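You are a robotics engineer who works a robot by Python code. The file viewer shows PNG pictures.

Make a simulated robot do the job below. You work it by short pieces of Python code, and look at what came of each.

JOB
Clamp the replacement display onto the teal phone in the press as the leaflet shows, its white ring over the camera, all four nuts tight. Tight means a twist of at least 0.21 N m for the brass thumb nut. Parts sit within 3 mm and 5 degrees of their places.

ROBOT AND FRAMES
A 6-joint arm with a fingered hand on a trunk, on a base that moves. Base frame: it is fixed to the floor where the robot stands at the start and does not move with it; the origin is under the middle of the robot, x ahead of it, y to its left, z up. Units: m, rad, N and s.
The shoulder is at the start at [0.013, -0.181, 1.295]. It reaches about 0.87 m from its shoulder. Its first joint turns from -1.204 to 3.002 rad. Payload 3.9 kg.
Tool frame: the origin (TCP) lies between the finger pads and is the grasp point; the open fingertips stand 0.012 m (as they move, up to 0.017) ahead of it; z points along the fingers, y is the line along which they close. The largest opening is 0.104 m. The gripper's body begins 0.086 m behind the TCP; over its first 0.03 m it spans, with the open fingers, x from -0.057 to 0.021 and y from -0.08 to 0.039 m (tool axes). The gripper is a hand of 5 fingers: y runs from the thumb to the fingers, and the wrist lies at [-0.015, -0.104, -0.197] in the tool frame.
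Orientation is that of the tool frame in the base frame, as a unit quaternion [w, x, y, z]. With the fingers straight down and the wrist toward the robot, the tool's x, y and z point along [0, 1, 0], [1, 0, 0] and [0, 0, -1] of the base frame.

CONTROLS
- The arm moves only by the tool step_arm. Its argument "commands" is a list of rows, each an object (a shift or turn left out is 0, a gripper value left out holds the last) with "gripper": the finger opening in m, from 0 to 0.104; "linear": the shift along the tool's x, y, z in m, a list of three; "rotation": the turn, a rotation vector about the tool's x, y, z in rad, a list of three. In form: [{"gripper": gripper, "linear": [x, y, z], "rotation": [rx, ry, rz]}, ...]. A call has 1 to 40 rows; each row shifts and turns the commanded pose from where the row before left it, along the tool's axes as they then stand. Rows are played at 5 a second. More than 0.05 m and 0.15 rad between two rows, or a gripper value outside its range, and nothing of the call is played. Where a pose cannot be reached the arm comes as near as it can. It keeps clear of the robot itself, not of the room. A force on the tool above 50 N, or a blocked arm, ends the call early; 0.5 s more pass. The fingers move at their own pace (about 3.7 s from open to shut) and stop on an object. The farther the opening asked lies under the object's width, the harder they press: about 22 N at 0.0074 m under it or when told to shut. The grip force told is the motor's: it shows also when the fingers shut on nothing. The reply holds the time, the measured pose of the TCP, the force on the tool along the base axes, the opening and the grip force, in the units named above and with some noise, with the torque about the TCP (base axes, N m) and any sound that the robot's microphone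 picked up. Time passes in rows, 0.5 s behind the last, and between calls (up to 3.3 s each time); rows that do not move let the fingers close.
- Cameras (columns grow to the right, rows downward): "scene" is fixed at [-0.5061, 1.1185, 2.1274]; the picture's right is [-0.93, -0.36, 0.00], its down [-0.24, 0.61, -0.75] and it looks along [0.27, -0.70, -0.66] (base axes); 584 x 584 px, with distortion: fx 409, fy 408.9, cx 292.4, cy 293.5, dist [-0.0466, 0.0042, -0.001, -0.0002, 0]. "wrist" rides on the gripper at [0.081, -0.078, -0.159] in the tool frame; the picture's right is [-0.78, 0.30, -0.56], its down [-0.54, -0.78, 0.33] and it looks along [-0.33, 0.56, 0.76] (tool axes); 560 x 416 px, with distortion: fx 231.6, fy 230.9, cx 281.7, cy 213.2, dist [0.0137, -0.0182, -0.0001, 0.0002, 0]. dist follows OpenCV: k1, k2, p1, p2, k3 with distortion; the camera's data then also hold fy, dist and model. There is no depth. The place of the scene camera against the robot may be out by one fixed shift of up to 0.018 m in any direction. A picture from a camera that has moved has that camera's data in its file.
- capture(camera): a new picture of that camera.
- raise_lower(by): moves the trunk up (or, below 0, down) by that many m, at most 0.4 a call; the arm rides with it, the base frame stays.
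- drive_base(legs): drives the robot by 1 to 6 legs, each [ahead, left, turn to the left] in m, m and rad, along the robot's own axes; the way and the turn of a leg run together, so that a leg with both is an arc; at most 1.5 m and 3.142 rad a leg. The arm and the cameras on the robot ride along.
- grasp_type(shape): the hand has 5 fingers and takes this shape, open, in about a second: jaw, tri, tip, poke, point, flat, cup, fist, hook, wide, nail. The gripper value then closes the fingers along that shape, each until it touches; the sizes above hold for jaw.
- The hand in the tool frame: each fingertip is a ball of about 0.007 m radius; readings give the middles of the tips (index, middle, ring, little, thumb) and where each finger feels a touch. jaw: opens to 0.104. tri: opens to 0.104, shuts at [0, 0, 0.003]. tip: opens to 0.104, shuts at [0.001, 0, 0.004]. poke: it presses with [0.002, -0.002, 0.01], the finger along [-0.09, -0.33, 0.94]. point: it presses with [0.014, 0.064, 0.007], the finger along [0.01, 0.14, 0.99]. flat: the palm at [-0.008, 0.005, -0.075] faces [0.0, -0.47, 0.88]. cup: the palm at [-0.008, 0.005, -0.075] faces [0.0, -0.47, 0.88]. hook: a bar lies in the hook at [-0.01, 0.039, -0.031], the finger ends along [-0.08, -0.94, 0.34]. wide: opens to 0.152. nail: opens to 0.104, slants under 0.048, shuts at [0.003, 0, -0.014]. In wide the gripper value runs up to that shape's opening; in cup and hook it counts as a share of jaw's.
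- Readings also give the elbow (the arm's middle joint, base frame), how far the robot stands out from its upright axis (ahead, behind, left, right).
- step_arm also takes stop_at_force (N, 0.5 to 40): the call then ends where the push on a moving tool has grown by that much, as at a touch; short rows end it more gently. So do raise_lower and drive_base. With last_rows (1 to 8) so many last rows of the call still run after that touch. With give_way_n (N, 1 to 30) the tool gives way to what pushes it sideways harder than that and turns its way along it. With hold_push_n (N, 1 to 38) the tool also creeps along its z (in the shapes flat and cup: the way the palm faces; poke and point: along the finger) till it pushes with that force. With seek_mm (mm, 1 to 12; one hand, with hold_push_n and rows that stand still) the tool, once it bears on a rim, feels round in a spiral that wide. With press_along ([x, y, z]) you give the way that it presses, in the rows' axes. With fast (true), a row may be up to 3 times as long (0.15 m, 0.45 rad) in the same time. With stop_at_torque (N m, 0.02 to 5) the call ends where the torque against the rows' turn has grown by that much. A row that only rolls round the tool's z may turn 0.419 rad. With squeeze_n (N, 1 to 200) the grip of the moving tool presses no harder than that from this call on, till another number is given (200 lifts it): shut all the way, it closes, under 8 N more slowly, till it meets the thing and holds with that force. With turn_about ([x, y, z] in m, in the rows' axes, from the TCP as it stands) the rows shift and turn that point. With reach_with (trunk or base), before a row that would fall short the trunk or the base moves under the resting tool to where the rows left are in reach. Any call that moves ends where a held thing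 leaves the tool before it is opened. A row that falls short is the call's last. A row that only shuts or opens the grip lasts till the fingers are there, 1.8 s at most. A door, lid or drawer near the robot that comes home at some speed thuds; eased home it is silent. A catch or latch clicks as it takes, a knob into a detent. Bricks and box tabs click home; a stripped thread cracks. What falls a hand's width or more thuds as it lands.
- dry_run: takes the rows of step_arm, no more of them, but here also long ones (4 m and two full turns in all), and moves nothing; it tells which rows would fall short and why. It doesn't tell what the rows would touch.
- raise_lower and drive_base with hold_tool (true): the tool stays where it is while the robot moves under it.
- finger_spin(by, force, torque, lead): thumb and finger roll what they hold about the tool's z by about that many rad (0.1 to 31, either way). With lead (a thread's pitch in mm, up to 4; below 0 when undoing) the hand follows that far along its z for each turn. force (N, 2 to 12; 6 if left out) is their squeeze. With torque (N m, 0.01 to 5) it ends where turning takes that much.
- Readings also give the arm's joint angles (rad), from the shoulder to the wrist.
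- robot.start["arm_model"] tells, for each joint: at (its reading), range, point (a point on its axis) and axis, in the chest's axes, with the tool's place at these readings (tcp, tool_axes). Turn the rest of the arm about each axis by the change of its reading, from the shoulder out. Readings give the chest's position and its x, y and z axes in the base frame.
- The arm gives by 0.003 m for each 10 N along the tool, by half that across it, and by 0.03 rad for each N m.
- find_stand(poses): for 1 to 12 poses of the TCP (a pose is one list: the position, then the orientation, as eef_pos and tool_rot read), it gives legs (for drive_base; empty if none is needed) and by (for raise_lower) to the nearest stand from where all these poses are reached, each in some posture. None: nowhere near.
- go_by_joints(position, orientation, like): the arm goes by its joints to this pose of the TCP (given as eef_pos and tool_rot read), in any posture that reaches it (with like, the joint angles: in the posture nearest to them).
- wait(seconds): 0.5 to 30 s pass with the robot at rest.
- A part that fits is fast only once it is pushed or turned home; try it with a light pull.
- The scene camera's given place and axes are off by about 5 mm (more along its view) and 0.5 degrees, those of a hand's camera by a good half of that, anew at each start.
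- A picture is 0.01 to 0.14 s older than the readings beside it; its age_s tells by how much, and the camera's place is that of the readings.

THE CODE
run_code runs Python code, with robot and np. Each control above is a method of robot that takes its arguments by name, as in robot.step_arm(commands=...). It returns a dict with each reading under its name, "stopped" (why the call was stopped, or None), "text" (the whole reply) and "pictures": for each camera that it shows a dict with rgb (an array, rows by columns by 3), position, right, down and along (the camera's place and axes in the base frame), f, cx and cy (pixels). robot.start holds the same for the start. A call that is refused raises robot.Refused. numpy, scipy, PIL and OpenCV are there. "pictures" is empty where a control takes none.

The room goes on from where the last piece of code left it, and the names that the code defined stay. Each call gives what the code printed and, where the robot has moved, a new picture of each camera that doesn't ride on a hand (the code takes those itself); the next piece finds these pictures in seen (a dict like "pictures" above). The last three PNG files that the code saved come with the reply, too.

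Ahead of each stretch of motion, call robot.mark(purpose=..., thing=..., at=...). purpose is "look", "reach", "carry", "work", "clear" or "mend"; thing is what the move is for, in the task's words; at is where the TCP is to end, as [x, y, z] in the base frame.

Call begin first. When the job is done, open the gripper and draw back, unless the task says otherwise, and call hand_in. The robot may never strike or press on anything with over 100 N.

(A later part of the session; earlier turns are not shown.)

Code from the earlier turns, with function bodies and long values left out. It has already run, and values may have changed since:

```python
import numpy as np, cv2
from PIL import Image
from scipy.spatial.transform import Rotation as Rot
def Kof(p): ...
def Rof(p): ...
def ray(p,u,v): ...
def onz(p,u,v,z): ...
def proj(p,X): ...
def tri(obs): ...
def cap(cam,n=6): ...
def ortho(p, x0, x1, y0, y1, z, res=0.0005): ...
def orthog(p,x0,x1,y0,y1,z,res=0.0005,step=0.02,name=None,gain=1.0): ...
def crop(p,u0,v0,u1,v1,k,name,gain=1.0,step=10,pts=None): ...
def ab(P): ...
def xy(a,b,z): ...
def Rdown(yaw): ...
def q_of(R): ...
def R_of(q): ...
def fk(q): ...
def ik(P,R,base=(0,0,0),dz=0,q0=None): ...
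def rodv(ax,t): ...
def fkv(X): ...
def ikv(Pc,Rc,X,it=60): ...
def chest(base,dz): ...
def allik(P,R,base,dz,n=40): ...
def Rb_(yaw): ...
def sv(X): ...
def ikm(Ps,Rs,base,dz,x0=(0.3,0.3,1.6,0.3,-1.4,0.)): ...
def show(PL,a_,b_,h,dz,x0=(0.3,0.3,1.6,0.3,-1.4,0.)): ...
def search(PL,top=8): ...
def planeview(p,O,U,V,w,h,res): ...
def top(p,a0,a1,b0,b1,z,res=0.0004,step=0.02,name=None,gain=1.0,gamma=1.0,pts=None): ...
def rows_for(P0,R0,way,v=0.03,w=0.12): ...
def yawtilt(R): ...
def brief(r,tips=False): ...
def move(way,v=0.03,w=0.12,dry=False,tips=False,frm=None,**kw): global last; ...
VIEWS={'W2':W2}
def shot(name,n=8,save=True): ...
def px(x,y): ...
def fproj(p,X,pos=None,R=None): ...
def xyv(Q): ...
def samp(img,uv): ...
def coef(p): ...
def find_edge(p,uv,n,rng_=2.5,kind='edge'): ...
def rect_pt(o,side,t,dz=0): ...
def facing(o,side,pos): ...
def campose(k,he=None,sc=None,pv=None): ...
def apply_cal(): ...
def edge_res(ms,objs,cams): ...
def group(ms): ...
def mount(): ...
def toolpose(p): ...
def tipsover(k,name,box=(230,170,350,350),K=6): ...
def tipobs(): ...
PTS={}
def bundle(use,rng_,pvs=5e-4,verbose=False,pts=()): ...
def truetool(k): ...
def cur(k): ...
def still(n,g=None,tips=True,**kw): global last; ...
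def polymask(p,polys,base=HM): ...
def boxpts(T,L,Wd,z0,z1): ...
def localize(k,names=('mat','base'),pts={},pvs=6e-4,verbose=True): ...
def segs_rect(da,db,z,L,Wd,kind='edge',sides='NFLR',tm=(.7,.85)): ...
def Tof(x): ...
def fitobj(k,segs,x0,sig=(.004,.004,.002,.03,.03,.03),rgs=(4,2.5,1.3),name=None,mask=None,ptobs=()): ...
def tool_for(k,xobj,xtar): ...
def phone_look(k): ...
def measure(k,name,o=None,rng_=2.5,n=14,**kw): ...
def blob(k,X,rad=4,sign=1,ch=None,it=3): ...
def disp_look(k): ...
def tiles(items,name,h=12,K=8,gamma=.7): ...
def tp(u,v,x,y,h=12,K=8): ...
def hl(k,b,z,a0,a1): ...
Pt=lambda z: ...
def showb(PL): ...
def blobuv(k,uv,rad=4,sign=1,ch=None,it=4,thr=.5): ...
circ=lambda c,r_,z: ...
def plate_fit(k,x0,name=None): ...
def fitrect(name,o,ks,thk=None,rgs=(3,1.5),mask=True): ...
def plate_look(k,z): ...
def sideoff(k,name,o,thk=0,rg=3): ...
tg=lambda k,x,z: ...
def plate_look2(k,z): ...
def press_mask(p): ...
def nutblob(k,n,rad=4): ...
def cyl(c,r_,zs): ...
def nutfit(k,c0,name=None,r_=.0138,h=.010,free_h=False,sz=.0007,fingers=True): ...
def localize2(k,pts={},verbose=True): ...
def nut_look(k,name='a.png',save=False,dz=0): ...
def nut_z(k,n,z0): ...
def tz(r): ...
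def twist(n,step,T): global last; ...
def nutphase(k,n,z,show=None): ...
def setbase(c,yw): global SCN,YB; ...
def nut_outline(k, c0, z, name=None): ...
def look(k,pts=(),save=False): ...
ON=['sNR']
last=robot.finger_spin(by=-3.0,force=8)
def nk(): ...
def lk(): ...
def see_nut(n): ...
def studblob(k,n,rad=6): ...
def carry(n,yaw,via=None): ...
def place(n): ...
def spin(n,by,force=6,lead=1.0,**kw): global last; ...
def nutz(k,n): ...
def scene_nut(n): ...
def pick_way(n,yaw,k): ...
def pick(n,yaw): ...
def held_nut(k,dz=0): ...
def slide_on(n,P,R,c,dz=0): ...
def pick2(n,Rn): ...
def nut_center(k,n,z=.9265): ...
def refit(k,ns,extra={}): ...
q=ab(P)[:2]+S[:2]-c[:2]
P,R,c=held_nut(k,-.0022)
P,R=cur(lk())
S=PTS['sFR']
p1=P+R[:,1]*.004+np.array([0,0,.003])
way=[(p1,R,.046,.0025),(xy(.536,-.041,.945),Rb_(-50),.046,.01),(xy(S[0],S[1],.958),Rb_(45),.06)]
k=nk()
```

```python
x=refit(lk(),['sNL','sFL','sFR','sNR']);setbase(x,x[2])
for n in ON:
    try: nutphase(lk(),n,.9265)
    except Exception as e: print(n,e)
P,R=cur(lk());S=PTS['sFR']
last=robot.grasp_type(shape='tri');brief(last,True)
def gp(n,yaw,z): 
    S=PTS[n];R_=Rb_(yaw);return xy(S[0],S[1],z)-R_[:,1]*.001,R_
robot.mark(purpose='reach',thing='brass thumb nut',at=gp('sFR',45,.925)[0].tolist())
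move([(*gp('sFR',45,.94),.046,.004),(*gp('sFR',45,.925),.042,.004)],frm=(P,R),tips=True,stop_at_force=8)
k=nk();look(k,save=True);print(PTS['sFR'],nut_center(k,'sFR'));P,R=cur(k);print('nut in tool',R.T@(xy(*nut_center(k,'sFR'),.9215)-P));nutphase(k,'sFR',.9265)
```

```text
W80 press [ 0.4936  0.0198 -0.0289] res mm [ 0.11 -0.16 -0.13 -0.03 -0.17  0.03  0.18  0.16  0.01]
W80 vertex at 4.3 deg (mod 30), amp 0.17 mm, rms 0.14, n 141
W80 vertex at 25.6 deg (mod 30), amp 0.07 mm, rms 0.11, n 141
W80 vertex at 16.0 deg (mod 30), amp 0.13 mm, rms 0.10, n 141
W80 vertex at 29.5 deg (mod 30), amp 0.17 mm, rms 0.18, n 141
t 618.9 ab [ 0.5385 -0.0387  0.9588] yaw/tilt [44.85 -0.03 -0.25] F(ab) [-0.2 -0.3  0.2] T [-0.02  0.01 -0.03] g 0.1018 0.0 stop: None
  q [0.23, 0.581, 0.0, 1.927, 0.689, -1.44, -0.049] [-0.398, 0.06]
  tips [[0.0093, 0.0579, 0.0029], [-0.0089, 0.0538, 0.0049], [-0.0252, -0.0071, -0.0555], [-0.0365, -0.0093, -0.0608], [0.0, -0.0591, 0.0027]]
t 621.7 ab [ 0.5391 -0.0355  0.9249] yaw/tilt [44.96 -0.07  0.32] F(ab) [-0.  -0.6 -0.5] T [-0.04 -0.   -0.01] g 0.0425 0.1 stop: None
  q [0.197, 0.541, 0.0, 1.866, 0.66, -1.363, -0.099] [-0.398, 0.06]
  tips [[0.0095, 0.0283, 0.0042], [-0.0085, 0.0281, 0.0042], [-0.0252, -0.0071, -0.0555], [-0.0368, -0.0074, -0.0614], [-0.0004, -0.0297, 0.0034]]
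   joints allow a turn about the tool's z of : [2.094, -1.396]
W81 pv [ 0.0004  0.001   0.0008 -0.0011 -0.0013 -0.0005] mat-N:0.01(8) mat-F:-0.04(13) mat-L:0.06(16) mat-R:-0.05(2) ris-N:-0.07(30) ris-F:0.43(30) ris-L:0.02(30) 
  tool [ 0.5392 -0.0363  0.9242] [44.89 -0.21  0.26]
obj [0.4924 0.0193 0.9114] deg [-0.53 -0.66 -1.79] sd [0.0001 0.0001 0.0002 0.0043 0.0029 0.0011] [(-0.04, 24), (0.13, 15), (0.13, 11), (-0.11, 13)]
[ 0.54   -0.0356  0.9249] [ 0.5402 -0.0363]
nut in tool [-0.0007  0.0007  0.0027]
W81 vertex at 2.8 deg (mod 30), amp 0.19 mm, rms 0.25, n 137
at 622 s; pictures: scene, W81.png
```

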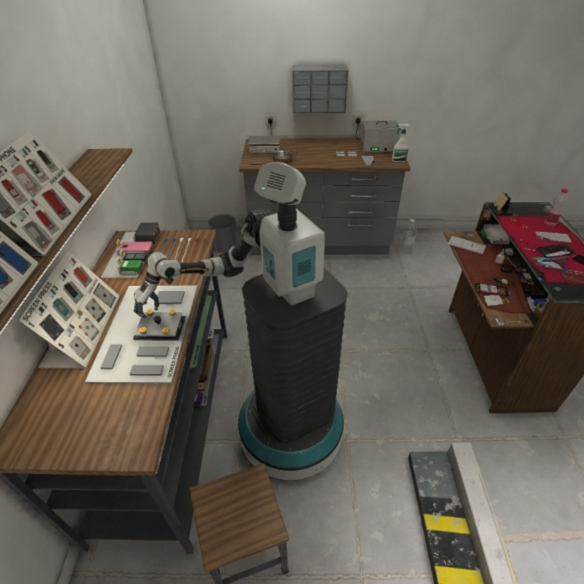

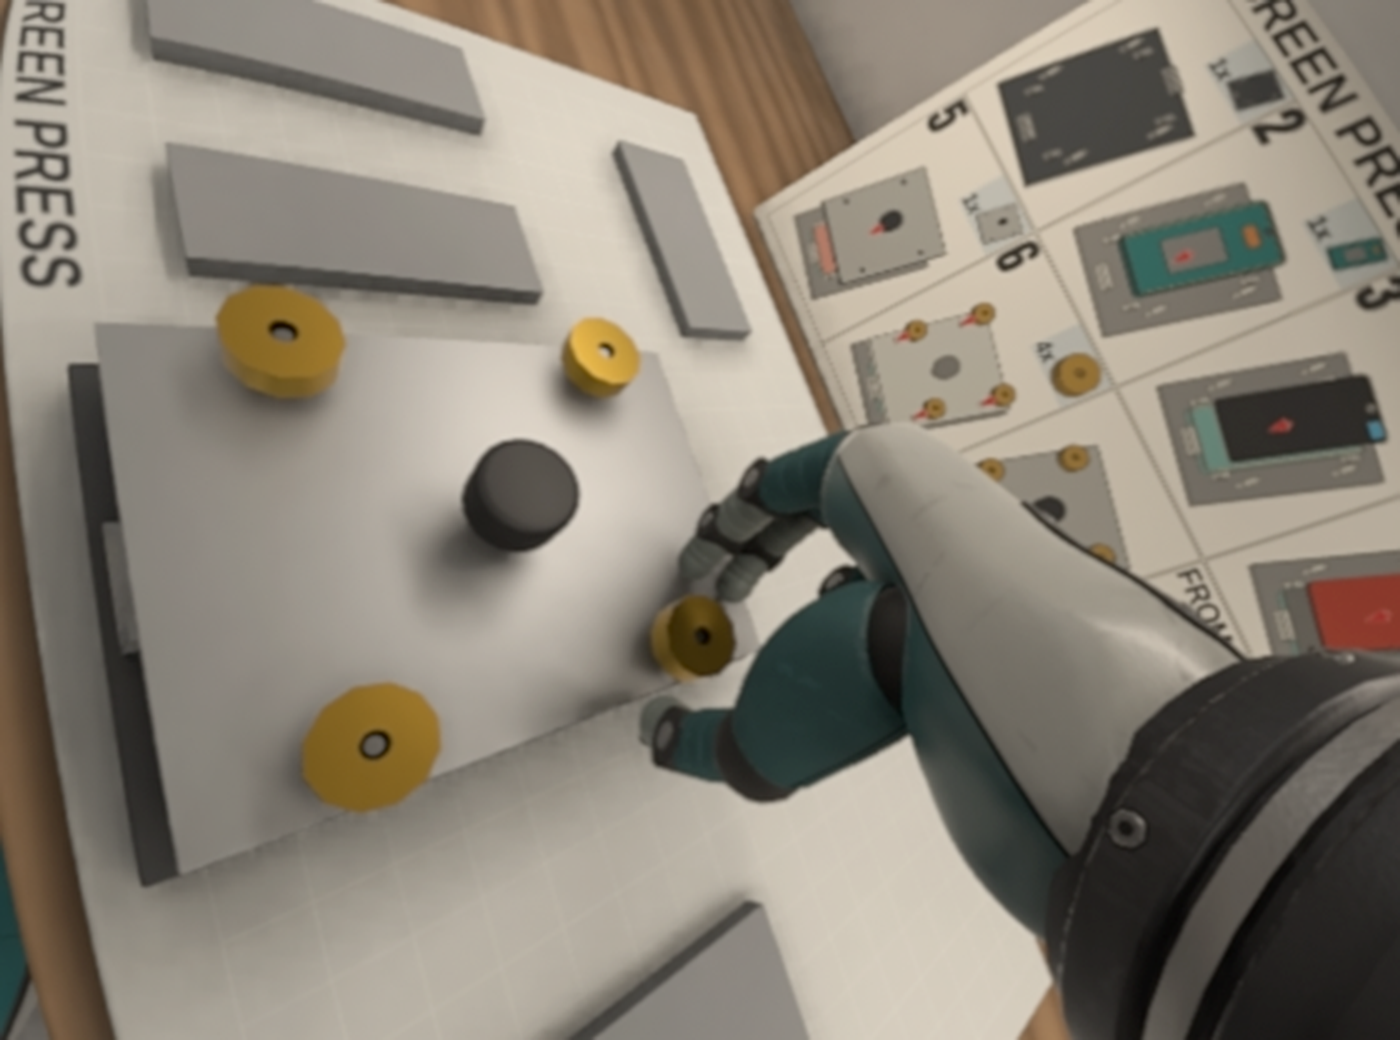

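```python
robot.mark(purpose='work',thing='brass thumb nut',at=gp('sFR',45,.925)[0].tolist())
still(2,.008,squeeze_n=20)
k=nk();look(k,save=True);nutphase(k,'sFR',.9265)
```

```text
t 623.3 ab [ 0.5396 -0.0353  0.9249] yaw/tilt [44.85 -0.22  0.28] F(ab) [-1.   0.3  0.2] T [-0.01  0.03 -0.04] g 0.0185 14.5 stop: None
  q [0.197, 0.539, 0.0, 1.868, 0.658, -1.365, -0.098] [-0.398, 0.06]
  tips [[0.0091, 0.0149, 0.004], [-0.0091, 0.015, 0.0041], [-0.0251, -0.0065, -0.0615], [-0.0351, -0.0072, -0.0672], [0.001, -0.0189, 0.0036]]
   mean force : [-0.56, -0.14, 0.02]
   touch : [[0.007, 0.0108, 0.0044], [-0.0077, 0.0111, 0.004], None, None, [-0.0012, -0.0145, 0.0031]]
   joints allow a turn about the tool's z of : [2.094, -1.396]
W82 pv [ 0.0007  0.0008 -0.0001 -0.0015 -0.0005  0.0005] mat-N:-0.02(8) mat-F:-0.02(13) mat-L:0.07(16) mat-R:-0.04(2) ris-N:-0.06(30) ris-F:0.31(30) ris-L:0.00(30) 
  tool [ 0.5387 -0.0357  0.9246] [44.86 -0.22  0.28]
obj [0.4923 0.0197 0.9116] deg [-1.08 -1.11 -1.55] sd [0.0001 0.0001 0.0003 0.0039 0.0041 0.001 ] [(-0.04, 24), (0.05, 13), (0.13, 12), (-0.1, 14)]
W82 vertex at 0.6 deg (mod 30), amp 0.10 mm, rms 0.17, n 103
at 623 s; pictures: scene, W82.png
```

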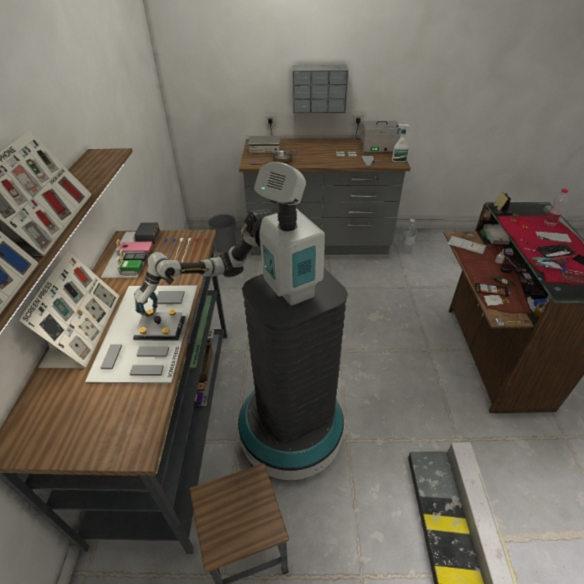

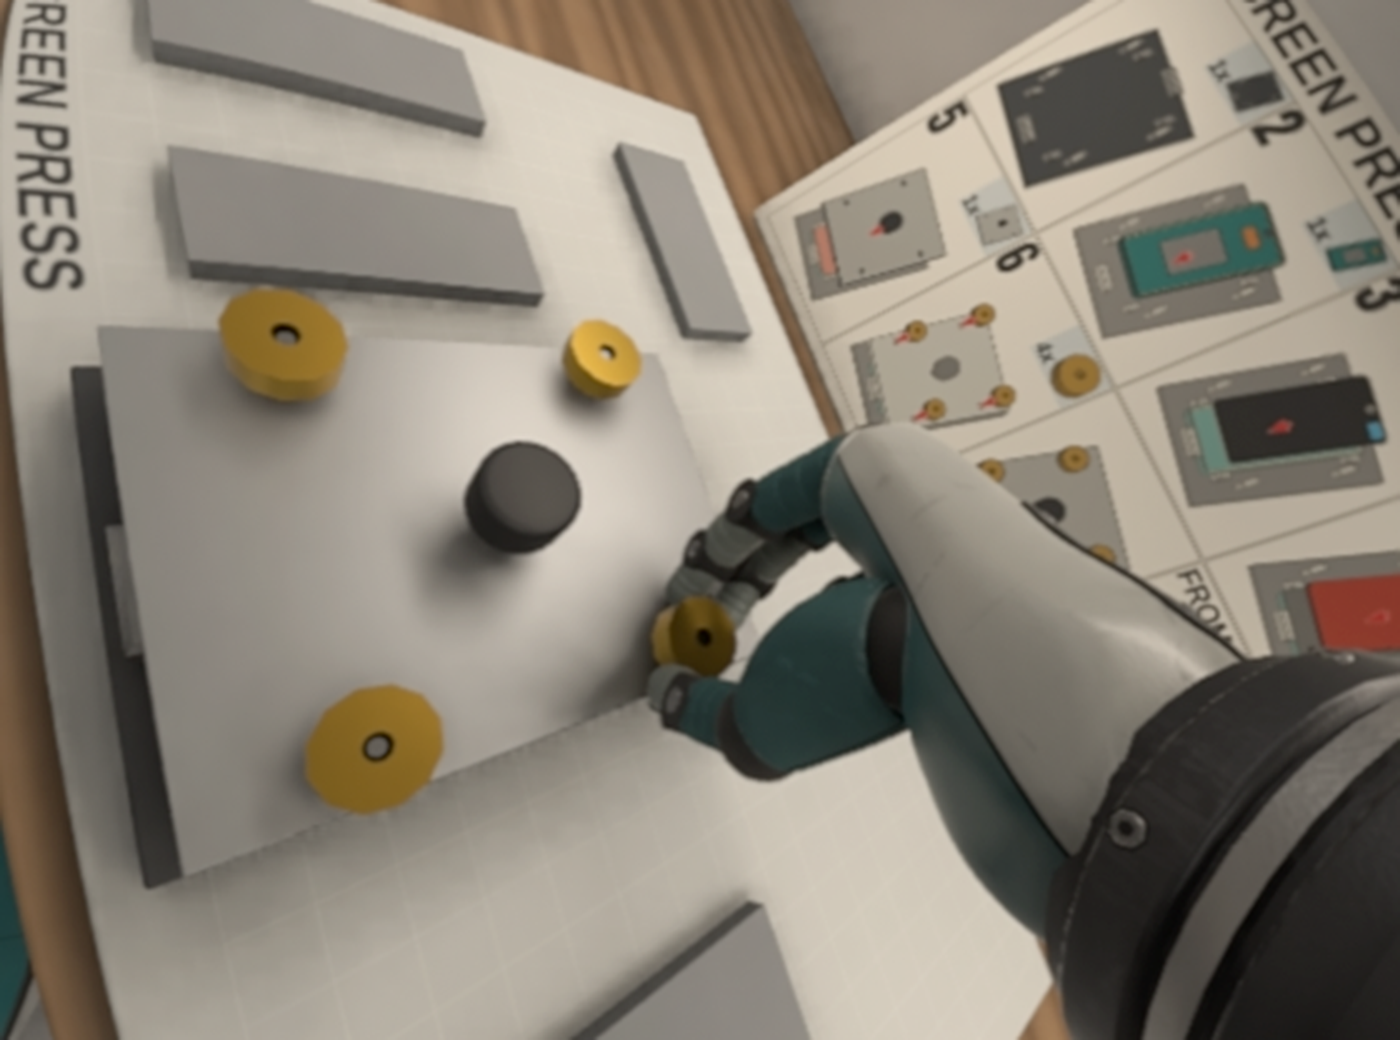

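```python
def twist(n,step,T,c=(0,0,0),**kw):
    global last
    y0=yawtilt(R_of(last['tool_rot']))[0]
    last=robot.step_arm(commands=[{'rotation':[0,0,step]} for i in range(n)],stop_at_torque=T,turn_about=list(c),**kw);brief(last,True);print('turned',y0-yawtilt(R_of(last['tool_rot']))[0])
twist(12,.04,.26)
k=nk();look(k,save=True);nutphase(k,'sFR',.9265)
r=robot.capture(camera='wrist');print(r['text'][:600])
```

```text
t 626.1 ab [ 0.5387 -0.0349  0.9248] yaw/tilt [17.93 -0.06  0.57] F(ab) [-2.7  3.6  1.3] T [0.02 0.01 0.18] g 0.0172 20.2 stop: None
  q [0.199, 0.351, 0.0, 1.892, 0.206, -1.436, 0.286] [-0.398, 0.06]
  tips [[0.0099, 0.0133, 0.0039], [-0.0085, 0.0161, 0.0034], [-0.025, -0.0047, -0.0654], [-0.038, -0.005, -0.0695], [-0.0006, -0.0176, 0.0034]]
   touch : [[0.006, 0.0095, 0.0038], [-0.0088, 0.0119, 0.0029], None, None, [-0.001, -0.0136, 0.0025]]
   joints allow a turn about the tool's z of : [1.745, -1.745]
turned 26.913985462727563
W83 pv [ 0.0007  0.0015  0.0006 -0.0007  0.0015 -0.0011] mat-N:-0.03(2) mat-F:0.09(16) mat-R:-0.02(5) ris-F:-0.00(30) ris-L:0.04(10) 
  tool [ 0.539  -0.0336  0.9241] [17.96 -0.09  0.34]
obj [0.492  0.0194 0.9101] deg [-0.07 -0.52 -1.92] sd [0.0001 0.0002 0.0001 0.0059 0.0035 0.0015] [(-0.02, 13), (0.21, 19), (0.05, 10), (-0.02, 5)]
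W83 vertex at 17.9 deg (mod 30), amp 0.24 mm, rms 0.28, n 97
taken
at 626 s; pictures: scene, W83.png
```

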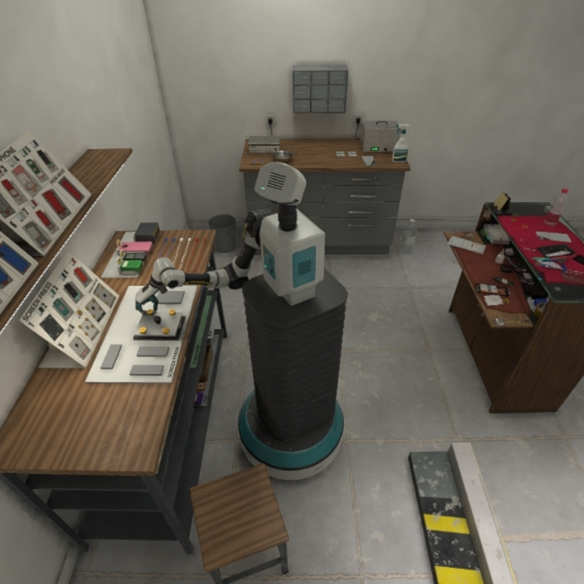

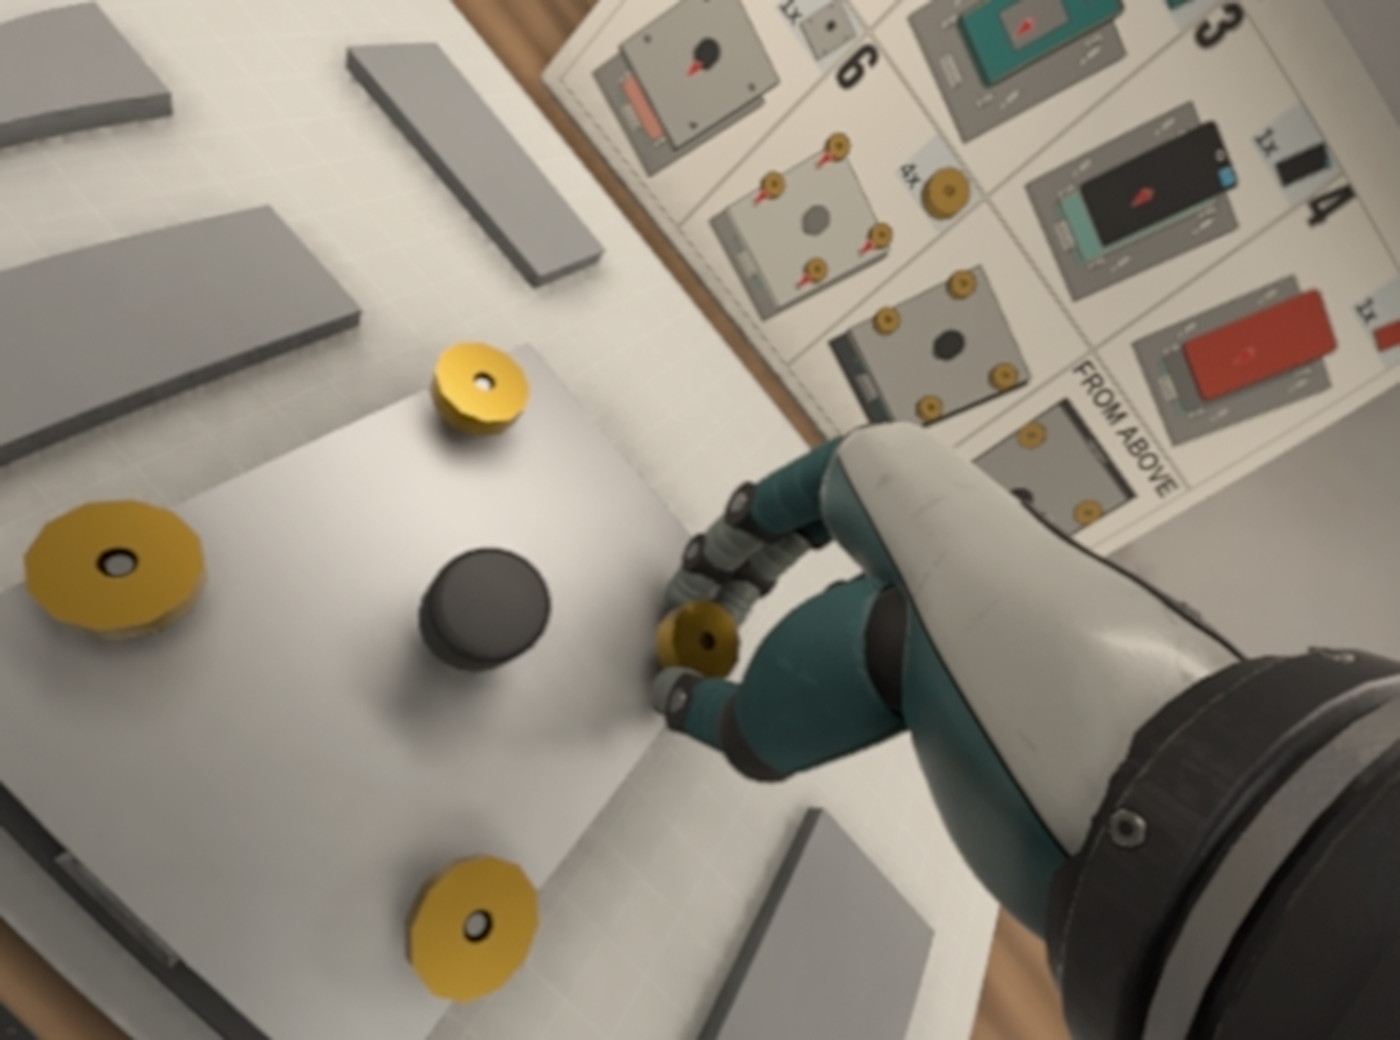

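```python
def twist(n,step,T,ease=.00018,**kw):
    global last
    R0=R_of(last['tool_rot']);y0=yawtilt(R0)[0]
    F=np.array(last.get('mean force',last['wrist_force']),float);F[2]=0
    d=F*ease if np.linalg.norm(F)>1.5 else F*0
    rows=[];R=R0
    for i in range(n):
        rows.append({'rotation':[0,0,step],'linear':(R.T@d/3 if i<3 else d*0).tolist()});R=R@Rot.from_rotvec([0,0,step]).as_matrix()
    last=robot.step_arm(commands=rows,stop_at_torque=T,**kw);brief(last,True);print('turned',y0-yawtilt(R_of(last['tool_rot']))[0])
twist(10,.04,.11)
k=nk();look(k,save=True);nutphase(k,'sFR',.9265)
```

```text
t 628.3 ab [ 0.5407 -0.0337  0.9248] yaw/tilt [-4.92 -0.05  0.51] F(ab) [-1.1  4.3  0.3] T [0.01 0.04 0.24] g 0.0169 19.8 stop: None
  q [0.253, 0.187, 0.0, 1.826, -0.162, -1.524, 0.565] [-0.398, 0.06]
  tips [[0.0099, 0.0133, 0.0039], [-0.0092, 0.0158, 0.0039], [-0.025, -0.0047, -0.0654], [-0.038, -0.005, -0.0695], [-0.0002, -0.0182, 0.0033]]
   touch : [[0.0059, 0.0089, 0.0048], [-0.0085, 0.0116, 0.0041], None, None, [-0.0012, -0.0128, 0.0028]]
   joints allow a turn about the tool's z of : [1.222, -2.269]
turned 22.8511467891982
W84 pv [ 0.0001  0.0001 -0.     -0.0001  0.0003 -0.0007] mat-F:-0.00(17) mat-R:0.00(5) 
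  tool [ 0.54   -0.0332  0.924 ] [-4.81 -0.12  0.41]
obj [0.4936 0.0187 0.9095] deg [ 0.03 -0.1  -1.58] sd [0.0012 0.0001 0.0004 0.0092 0.0182 0.0038] [None, (0.02, 22), (-0.0, 11), (-0.01, 3)]
W84 vertex at 24.7 deg (mod 30), amp 0.09 mm, rms 0.69, n 99
at 628 s; pictures: scene, W84.png
```

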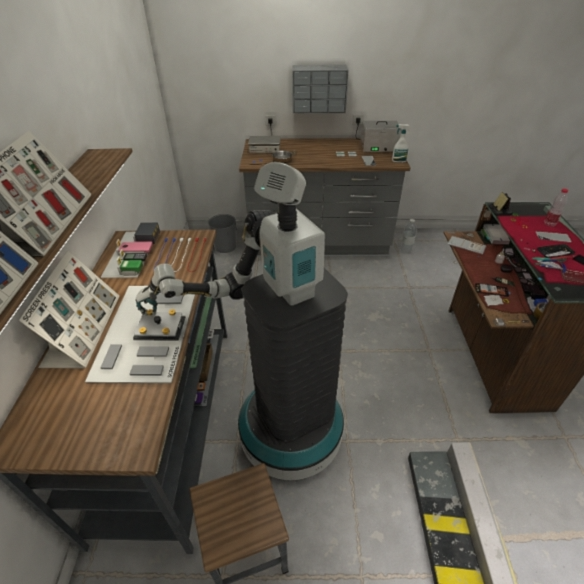

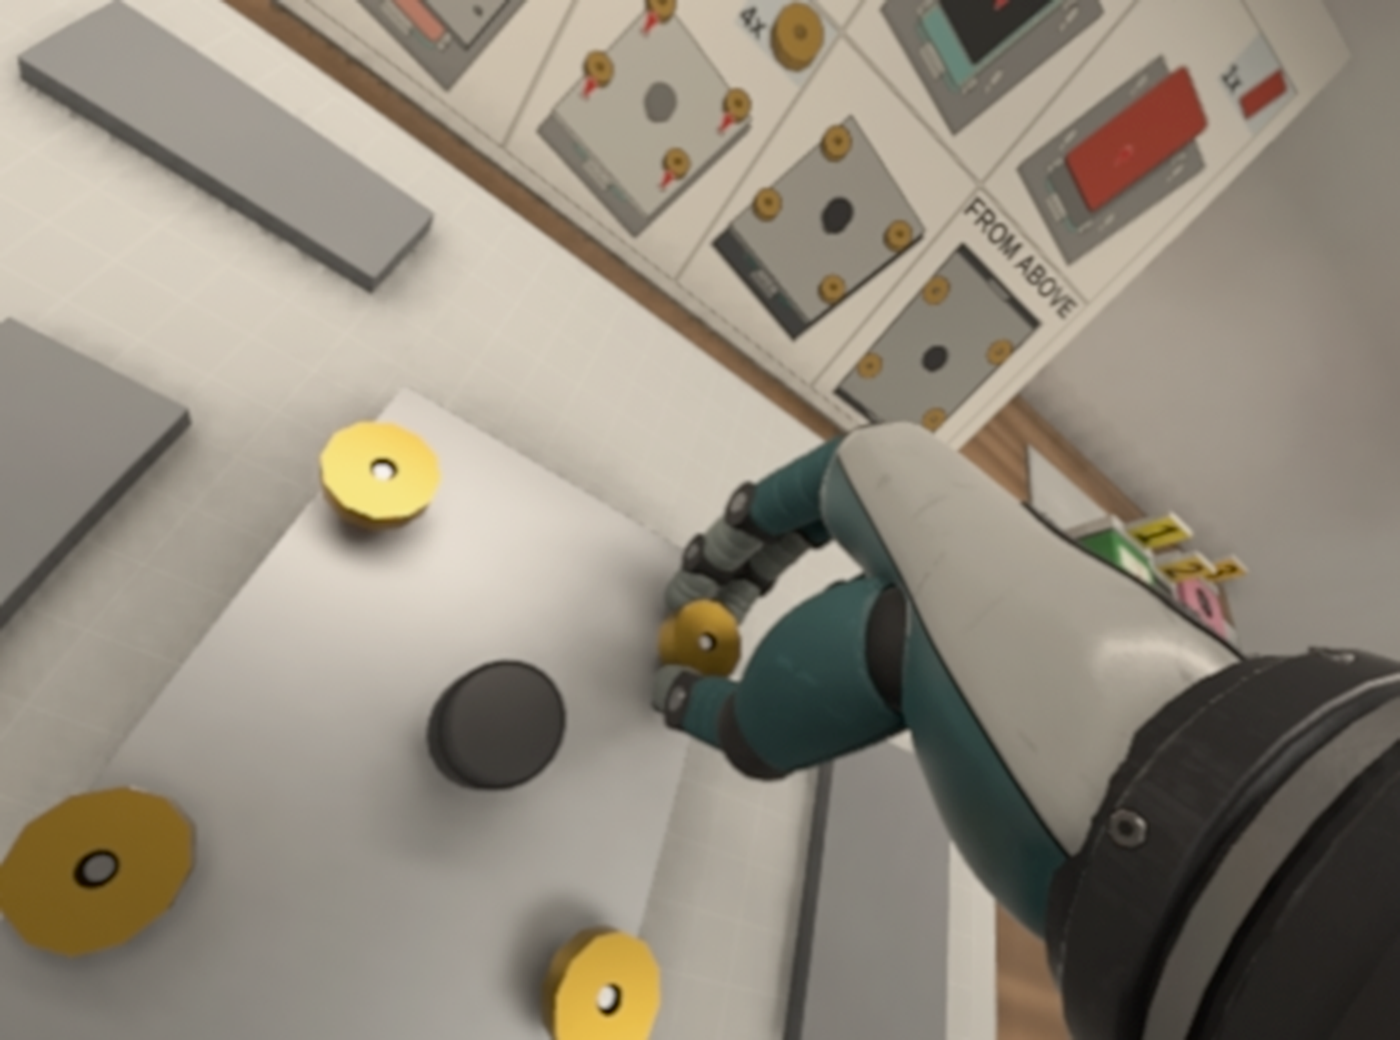

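```python
def strip(ks,box=(255,228,305,282),kk=10,name='strip.png',gamma=.6):
    ims=[cv2.resize((255*(VIEWS[k]['rgb'][box[1]:box[3],box[0]:box[2]]/255.)**gamma).astype(np.uint8),None,fx=kk,fy=kk,interpolation=cv2.INTER_LANCZOS4) for k in ks]
    Image.fromarray(np.hstack(ims)).save(name)
strip(['W82','W83','W84'])
for k in ['W81','W82','W83','W84']: refit(k,ON)
```

```text
W81 press [ 0.4936  0.0196 -0.0311] res mm [ 0.2   0.19 -0.17 -0.35  0.23 -0.29 -0.26  0.46 -0.01]
W82 press [ 0.4937  0.0197 -0.031 ] res mm [ 0.22  0.22 -0.15 -0.36  0.22 -0.34 -0.29  0.48 -0.01]
W83 press [ 0.4936  0.0196 -0.033 ] res mm [ 0.11  0.23 -0.12 -0.17  0.09 -0.21 -0.07  0.14 -0.01]
W84 press [ 0.4933  0.0192 -0.0329] res mm [-0.19  0.15 -0.11 -0.18 -0.02 -0.01  0.31  0.04 -0.01]
at 628 s; pictures: strip.png
```

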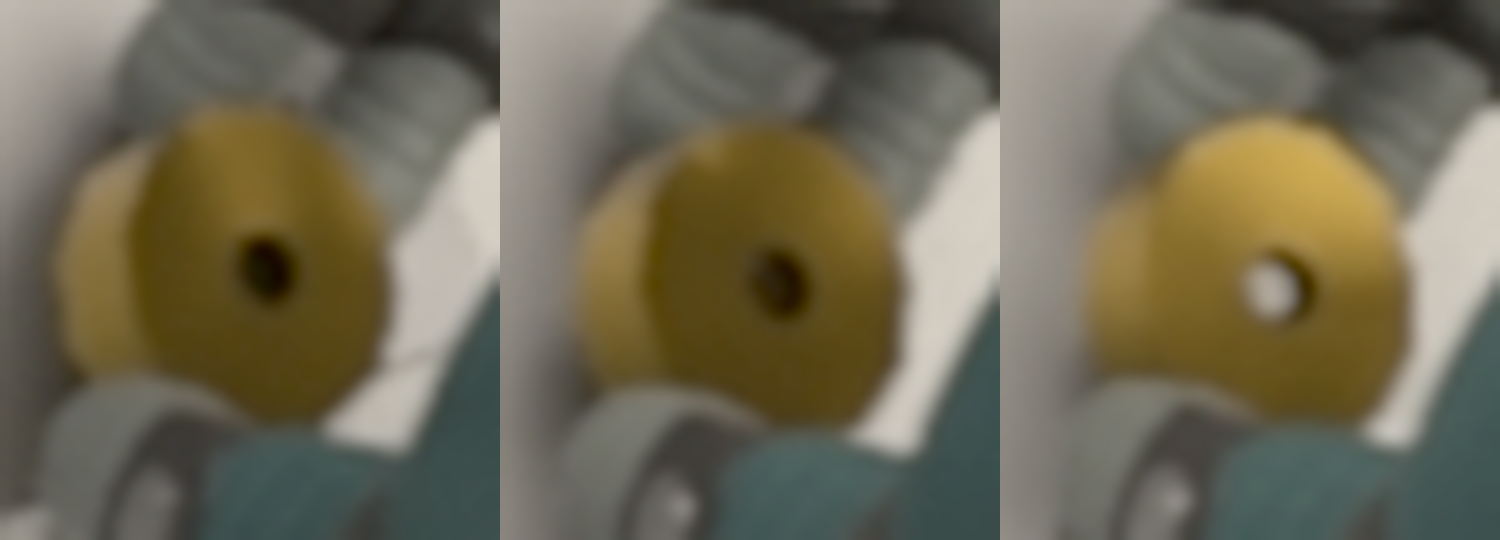

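```python
twist(7,.04,.08)
k=nk();look(k,save=False);nutphase(k,'sFR',.9265);strip(['W83','W84',k]);refit(k,['sFL','sFR'])
```

```text
t 630.2 ab [ 0.5405 -0.0338  0.9237] yaw/tilt [-21.18   0.27   0.24] F(ab) [1.4 0.9 0.4] T [-0.04 -0.03  0.23] g 0.0168 19.6 stop: None
  q [0.304, 0.096, 0.0, 1.742, -0.389, -1.583, 0.777] [-0.398, 0.06]
  tips [[0.0093, 0.0123, 0.0032], [-0.0086, 0.0179, 0.0036], [-0.025, -0.0047, -0.0654], [-0.038, -0.005, -0.0695], [-0.0012, -0.0186, 0.0035]]
   touch : [[0.0064, 0.0089, 0.0029], [-0.0082, 0.0132, 0.0043], None, None, [-0.0009, -0.0132, 0.0035]]
   joints allow a turn about the tool's z of : [1.047, -2.443]
turned 16.25762744368274
W85 pv [-0.0004  0.0004  0.      0.0004  0.0001 -0.0012] mat-F:0.06(16) mat-R:0.01(4) ris-F:-0.01(7) 
  tool [ 0.5397 -0.0321  0.925 ] [-21.06   0.26   0.34]
obj [0.4931 0.0189 0.911 ] deg [ 0.63  0.6  -1.82] sd [0.0003 0.0001 0.0004 0.006  0.0036 0.0013] [None, (-0.01, 23), (0.01, 12), (0.02, 4)]
W85 vertex at 19.2 deg (mod 30), amp 0.12 mm, rms 0.55, n 106
W85 press [ 0.493   0.0198 -0.0409] res mm [-0.01 -0.34  0.01  0.34 -0.04]
at 630 s; pictures: scene, strip.png
```

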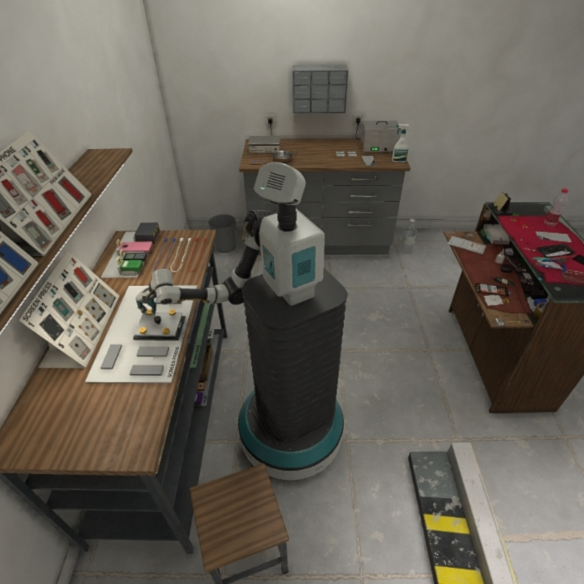

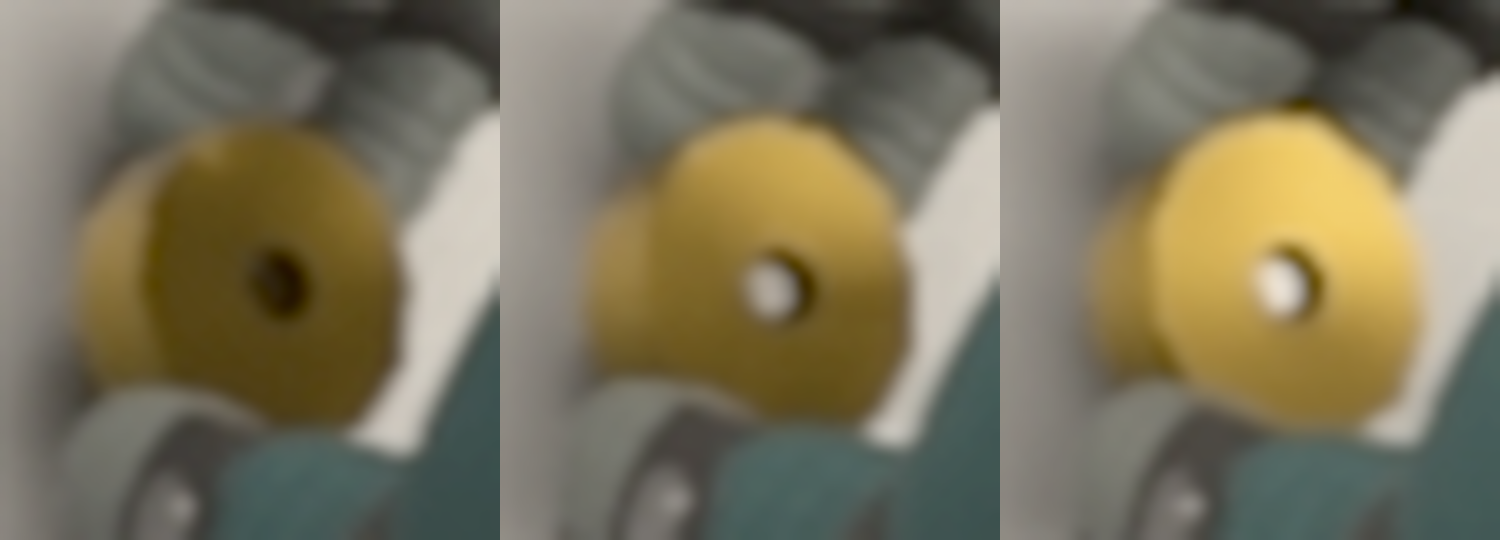

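```python
for i in range(3):
    last=robot.wait(seconds=.5);print(last['time_s'],last['ft_torque'],last['wrist_force'],last['gripper_force'])
print(last['text'])
zs=[(k_,p['r']['ft_torque'][2]) for k_,p in VIEWS.items() if p.get('r') and 'ft_torque' in p['r'] and not p['r'].get('touch')]
print(zs);print(np.mean([z for _,z in zs]),np.std([z for _,z in zs]))
```

```text
630.7 [0.02, -0.04, 0.27] [1.4, 2.6, -0.6] 19.9
631.2 [-0.02, -0.01, 0.26] [1.0, 2.4, 0.3] 20.5
631.7 [-0.01, -0.05, 0.23] [1.2, 1.6, -0.2] 19.8
time_s: 631.7
eef_pos: [0.5152, 0.1665, 0.9236]
tool_rot: [-0.001, 0.706, 0.709, 0.003]
wrist_force: [1.2, 1.6, -0.2]
mean force: [1.52, 2.18, -0.08]
ft_torque: [-0.01, -0.05, 0.23]
gripper_width: 0.0171
gripper_force: 19.8
shape: tri
fingertips: [[0.0091, 0.0122, 0.0036], [-0.0081, 0.0162, 0.0042], [-0.025, -0.0047, -0.0654], [-0.038, -0.005, -0.0695], [-0.0003, -0.0172, 0.0029]]
touch: [[0.0063, 0.0091, 0.0037], [-0.0079, 0.0131, 0.0036], -, -, [-0.0004, -0.0135, 0.0034]]
joint angles: [0.304, 0.094, 0.0, 1.742, -0.391, -1.585, 0.778]
elbow: [0.1934, -0.0256, 0.9863]
trunk travel left (down, up): [-0.398, 0.06]
robot x, y, heading: [-0.0576, 0.0051, 0.886]
stands out: [0.531, 0.325, 0.284, 0.396]
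chest position: [-0.0715, -0.0185, 1.2945]
chest axes: [[0.634, 0.7733, -0.0119], [-0.7733, 0.634, 0.0023], [0.0093, 0.0077, 0.9999]]
[('W2', 0.01), ('W2b', -0.03), ('W3', 0.0), ('W4', -0.03), ('W5', 0.04), ('W11', 0.0), ('W12', 0.03), ('W15', -0.02), ('W20', 0.01), ('W21', -0.01), ('W23', 0.0), ('W24', -0.05), ('W30', -0.03), ('W31', 0.01), ('W32', 0.03), ('W33', 0.02), ('W41', 0.0), ('W42', 0.0), ('W43', 0.01), ('W47', 0.02), ('W48', 0.01), ('W51', -0.02), ('W53', -0.03), ('W54', 0.01), ('W55', 0.0), ('W56', -0.02), ('W57', 0.02), ('W58', -0.05), ('W63', -0.02), ('W64', 0.0), ('W65', -0.01), ('W70', 0.02), ('W71', -0.01), ('W72', 0.02), ('W73', 0.05), ('W80', 0.0), ('W81', -0.01)]
-0.0008108108108108102 0.022705919977954837
at 632 s; pictures: scene
```

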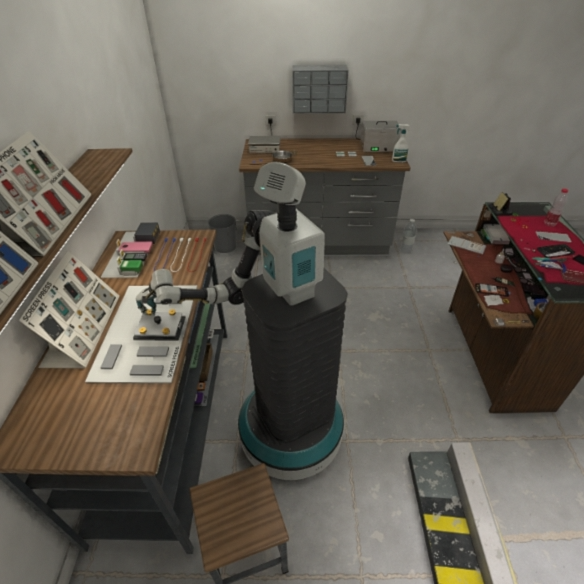

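```python
def goto(n,yaw,zt=.953,dry=True):
    P,R=cur(lk());a=ab(P);y0=yawtilt(R)[0]
    G=gp(n,yaw,.9245)
    way=[(xy(a[0],a[1],.941),Rb_(y0),.044,.008),(xy(*(a[:2]+.12*(ab(G[0])[:2]-a[:2])),zt),Rb_(y0+.12*(yaw-y0)),.044,.012),
         (xy(*(a[:2]+.92*(ab(G[0])[:2]-a[:2])),zt),Rb_(y0+.92*(yaw-y0)),.044,.02),(*gp(n,yaw,.942),.044,.008),(*G,.044,.005)]
    rows=rows_for(P,R,way,.03,.14);t=robot.dry_run(commands=rows)['text'];print(len(rows),t.split('\n')[0])
    assert t.startswith('every row')
    robot.mark(purpose='clear',thing='brass thumb nut',at=xy(a[0],a[1],.941).tolist())
    still(1,.044,tips=False)
    robot.mark(purpose='reach',thing='brass thumb nut',at=G[0].tolist())
    move(way[:-1],frm=(P,R),w=.14)
    k=nk();look(k,save=True);P,R=cur(k);c=nut_center(k,n);print(n,c,'nut in tool',R.T@(xy(*c,.9215)-P))
def gp(n,yaw,z): 
    S=PTS[n];R_=Rb_(yaw);return xy(S[0],S[1],z)-R_[:,1]*.0003,R_
goto('sNR',68)
```

```text
20 every row is in reach
t 633.2 ab [ 0.5389 -0.0345  0.9245] yaw/tilt [-21.34   0.12   0.3 ] F(ab) [-0.1  0.6 -0.4] T [-0.    0.02 -0.01] g 0.0445 0.1 stop: None
  q [0.304, 0.094, 0.0, 1.744, -0.391, -1.59, 0.778] [-0.398, 0.06]
   mean force : [0.65, 0.85, -0.36]
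   joints allow a turn about the tool's z of : [1.047, -2.443]
t 637.6 ab [ 0.4435 -0.0331  0.9419] yaw/tilt [67.58 -0.11  0.04] F(ab) [-0.6  0.1  0.3] T [-0.01  0.01  0.02] g 0.0445 0.1 stop: None
  q [-0.031, 0.78, 0.0, 2.164, 1.0, -1.314, -0.227] [-0.398, 0.06]
   joints allow a turn about the tool's z of : [1.396, -1.047]
W86 pv [ 0.0003  0.0006 -0.0001 -0.0019 -0.0004 -0.0009] mat-N:-0.14(24) mat-F:-0.06(6) mat-L:0.10(30) ris-F:0.15(30) ris-L:-0.02(30) 
  tool [ 0.4442 -0.0346  0.9427] [67.58 -0.22 -0.03]
obj [0.4932 0.0194 0.9083] deg [ 2.12  0.66 -1.11] sd [0.0005 0.0008 0.002  0.0172 0.0093 0.006 ] [(-0.01, 24), None, (0.04, 6), (-0.04, 6)]
sNR [ 0.4444 -0.0332] nut in tool [0.0002 0.0014 0.0212]
at 638 s; pictures: scene, W86.png
```

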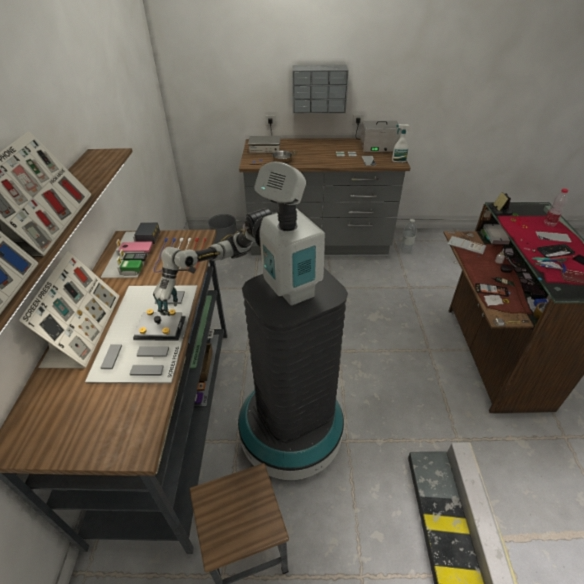

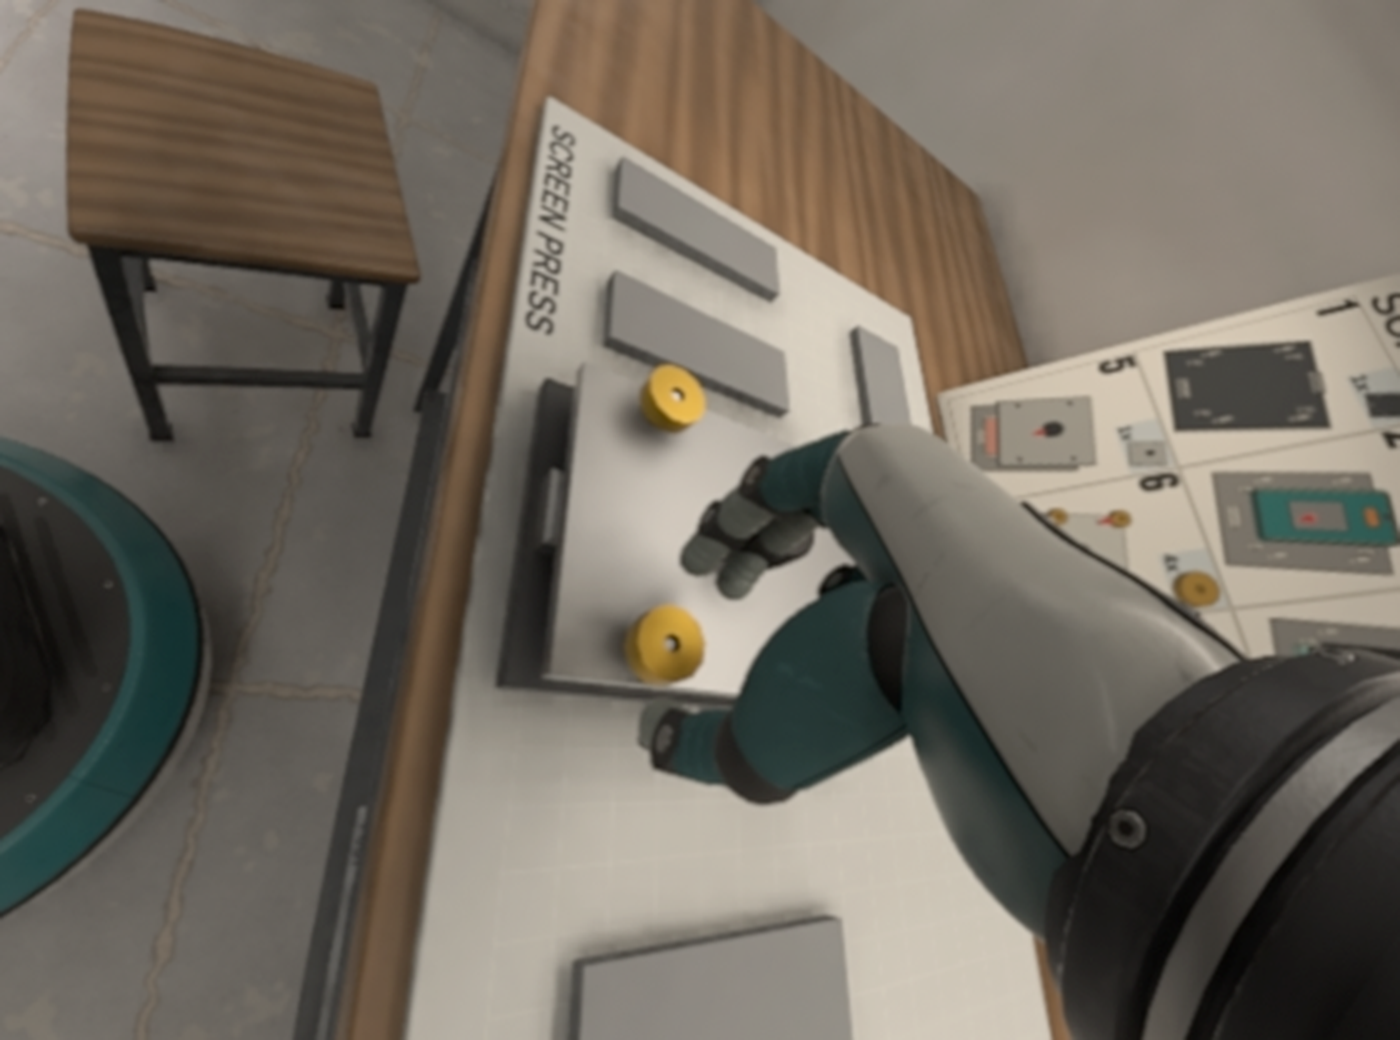

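```python
def down_grip(n,yaw,sq=22):
    P,R=cur(lk());G=gp(n,yaw,.9248)
    move([(*G,.040,.005)],frm=(P,R))
    robot.mark(purpose='work',thing='brass thumb nut',at=G[0].tolist())
    still(2,.006,squeeze_n=sq)
down_grip('sNR',68)
k=nk();look(k);nutphase(k,'sNR',.9265)
twist(9,.07,.26)
k=nk();look(k,save=True);nutphase(k,'sNR',.9265)
```

```text
t 638.9 ab [ 0.4432 -0.0334  0.9245] yaw/tilt [68.04  0.26  0.02] F(ab) [ 0.6 -0.2 -0.7] T [-0.    0.02 -0.01] g 0.0387 0.1 stop: None
  q [-0.044, 0.724, 0.0, 2.135, 0.962, -1.309, -0.284] [-0.398, 0.06]
   joints allow a turn about the tool's z of : [1.396, -1.047]
t 640.5 ab [ 0.4423 -0.0322  0.9232] yaw/tilt [68.16  0.15  0.06] F(ab) [-2.5  0.7  0.4] T [0.02 0.02 0.06] g 0.0163 22.0 stop: None
  q [-0.045, 0.723, 0.0, 2.135, 0.962, -1.307, -0.286] [-0.398, 0.06]
  tips [[0.0085, 0.014, 0.0039], [-0.0098, 0.015, 0.0039], [-0.0253, -0.0074, -0.0619], [-0.0359, -0.0083, -0.0674], [0.0013, -0.0179, 0.0033]]
   mean force : [-0.97, -0.05, 0.33]
   touch : [[0.0061, 0.0111, 0.004], [-0.0072, 0.0111, 0.0045], None, None, [0.0003, -0.0147, 0.0034]]
   joints allow a turn about the tool's z of : [1.396, -1.047]
W87 pv [ 0.0001 -0.0001 -0.0006 -0.0016 -0.0006 -0.    ] mat-N:-0.15(23) mat-F:-0.05(7) mat-L:0.15(30) ris-F:0.25(30) ris-L:-0.05(30) 
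  tool [ 0.4428 -0.0328  0.9238] [68.15  0.23  0.05]
obj [0.4903 0.0194 0.9161] deg [ 4.08  0.43 -0.24] sd [0.0006 0.001  0.0022 0.0195 0.0095 0.0081] [(0.0, 23), None, (-0.02, 9), (0.01, 3)]
W87 vertex at 24.2 deg (mod 30), amp 1.07 mm, rms 0.61, n 38
t 642.8 ab [ 0.4424 -0.0319  0.9232] yaw/tilt [31.67  0.07  0.09] F(ab) [ 0.9  1.2 -0.2] T [-0.   -0.03  0.05] g 0.0162 22.1 stop: None
  q [-0.066, 0.396, 0.0, 2.22, 0.321, -1.456, 0.197] [-0.398, 0.06]
  tips [[0.0085, 0.014, 0.0039], [-0.009, 0.0155, 0.0048], [-0.0248, -0.0048, -0.0648], [-0.0372, -0.0045, -0.07], [0.0013, -0.0179, 0.0033]]
   touch : [[0.0064, 0.0115, 0.0039], [-0.0093, 0.0117, 0.0052], None, None, [-0.0012, -0.0139, 0.0027]]
   joints allow a turn about the tool's z of : [0.873, -1.571]
turned 36.490044165371955
W88 pv [-0.0004  0.0007 -0.0001  0.     -0.0015 -0.0005] mat-N:-0.66(16) mat-F:-0.07(16) mat-L:-0.00(15) mat-R:-0.04(5) ris-F:0.29(30) ris-L:0.00(30) 
  tool [ 0.4426 -0.032   0.9236] [31.7  -0.09  0.14]
obj [0.4928 0.0191 0.9106] deg [-0.12 -0.25 -1.9 ] sd [0.0002 0.0001 0.0003 0.0059 0.0014 0.002 ] [(-0.03, 24), (0.0, 9), (0.03, 11), (-0.09, 3)]
W88 vertex at 7.6 deg (mod 30), amp 0.19 mm, rms 0.31, n 90
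at 643 s; pictures: scene, W88.png
```

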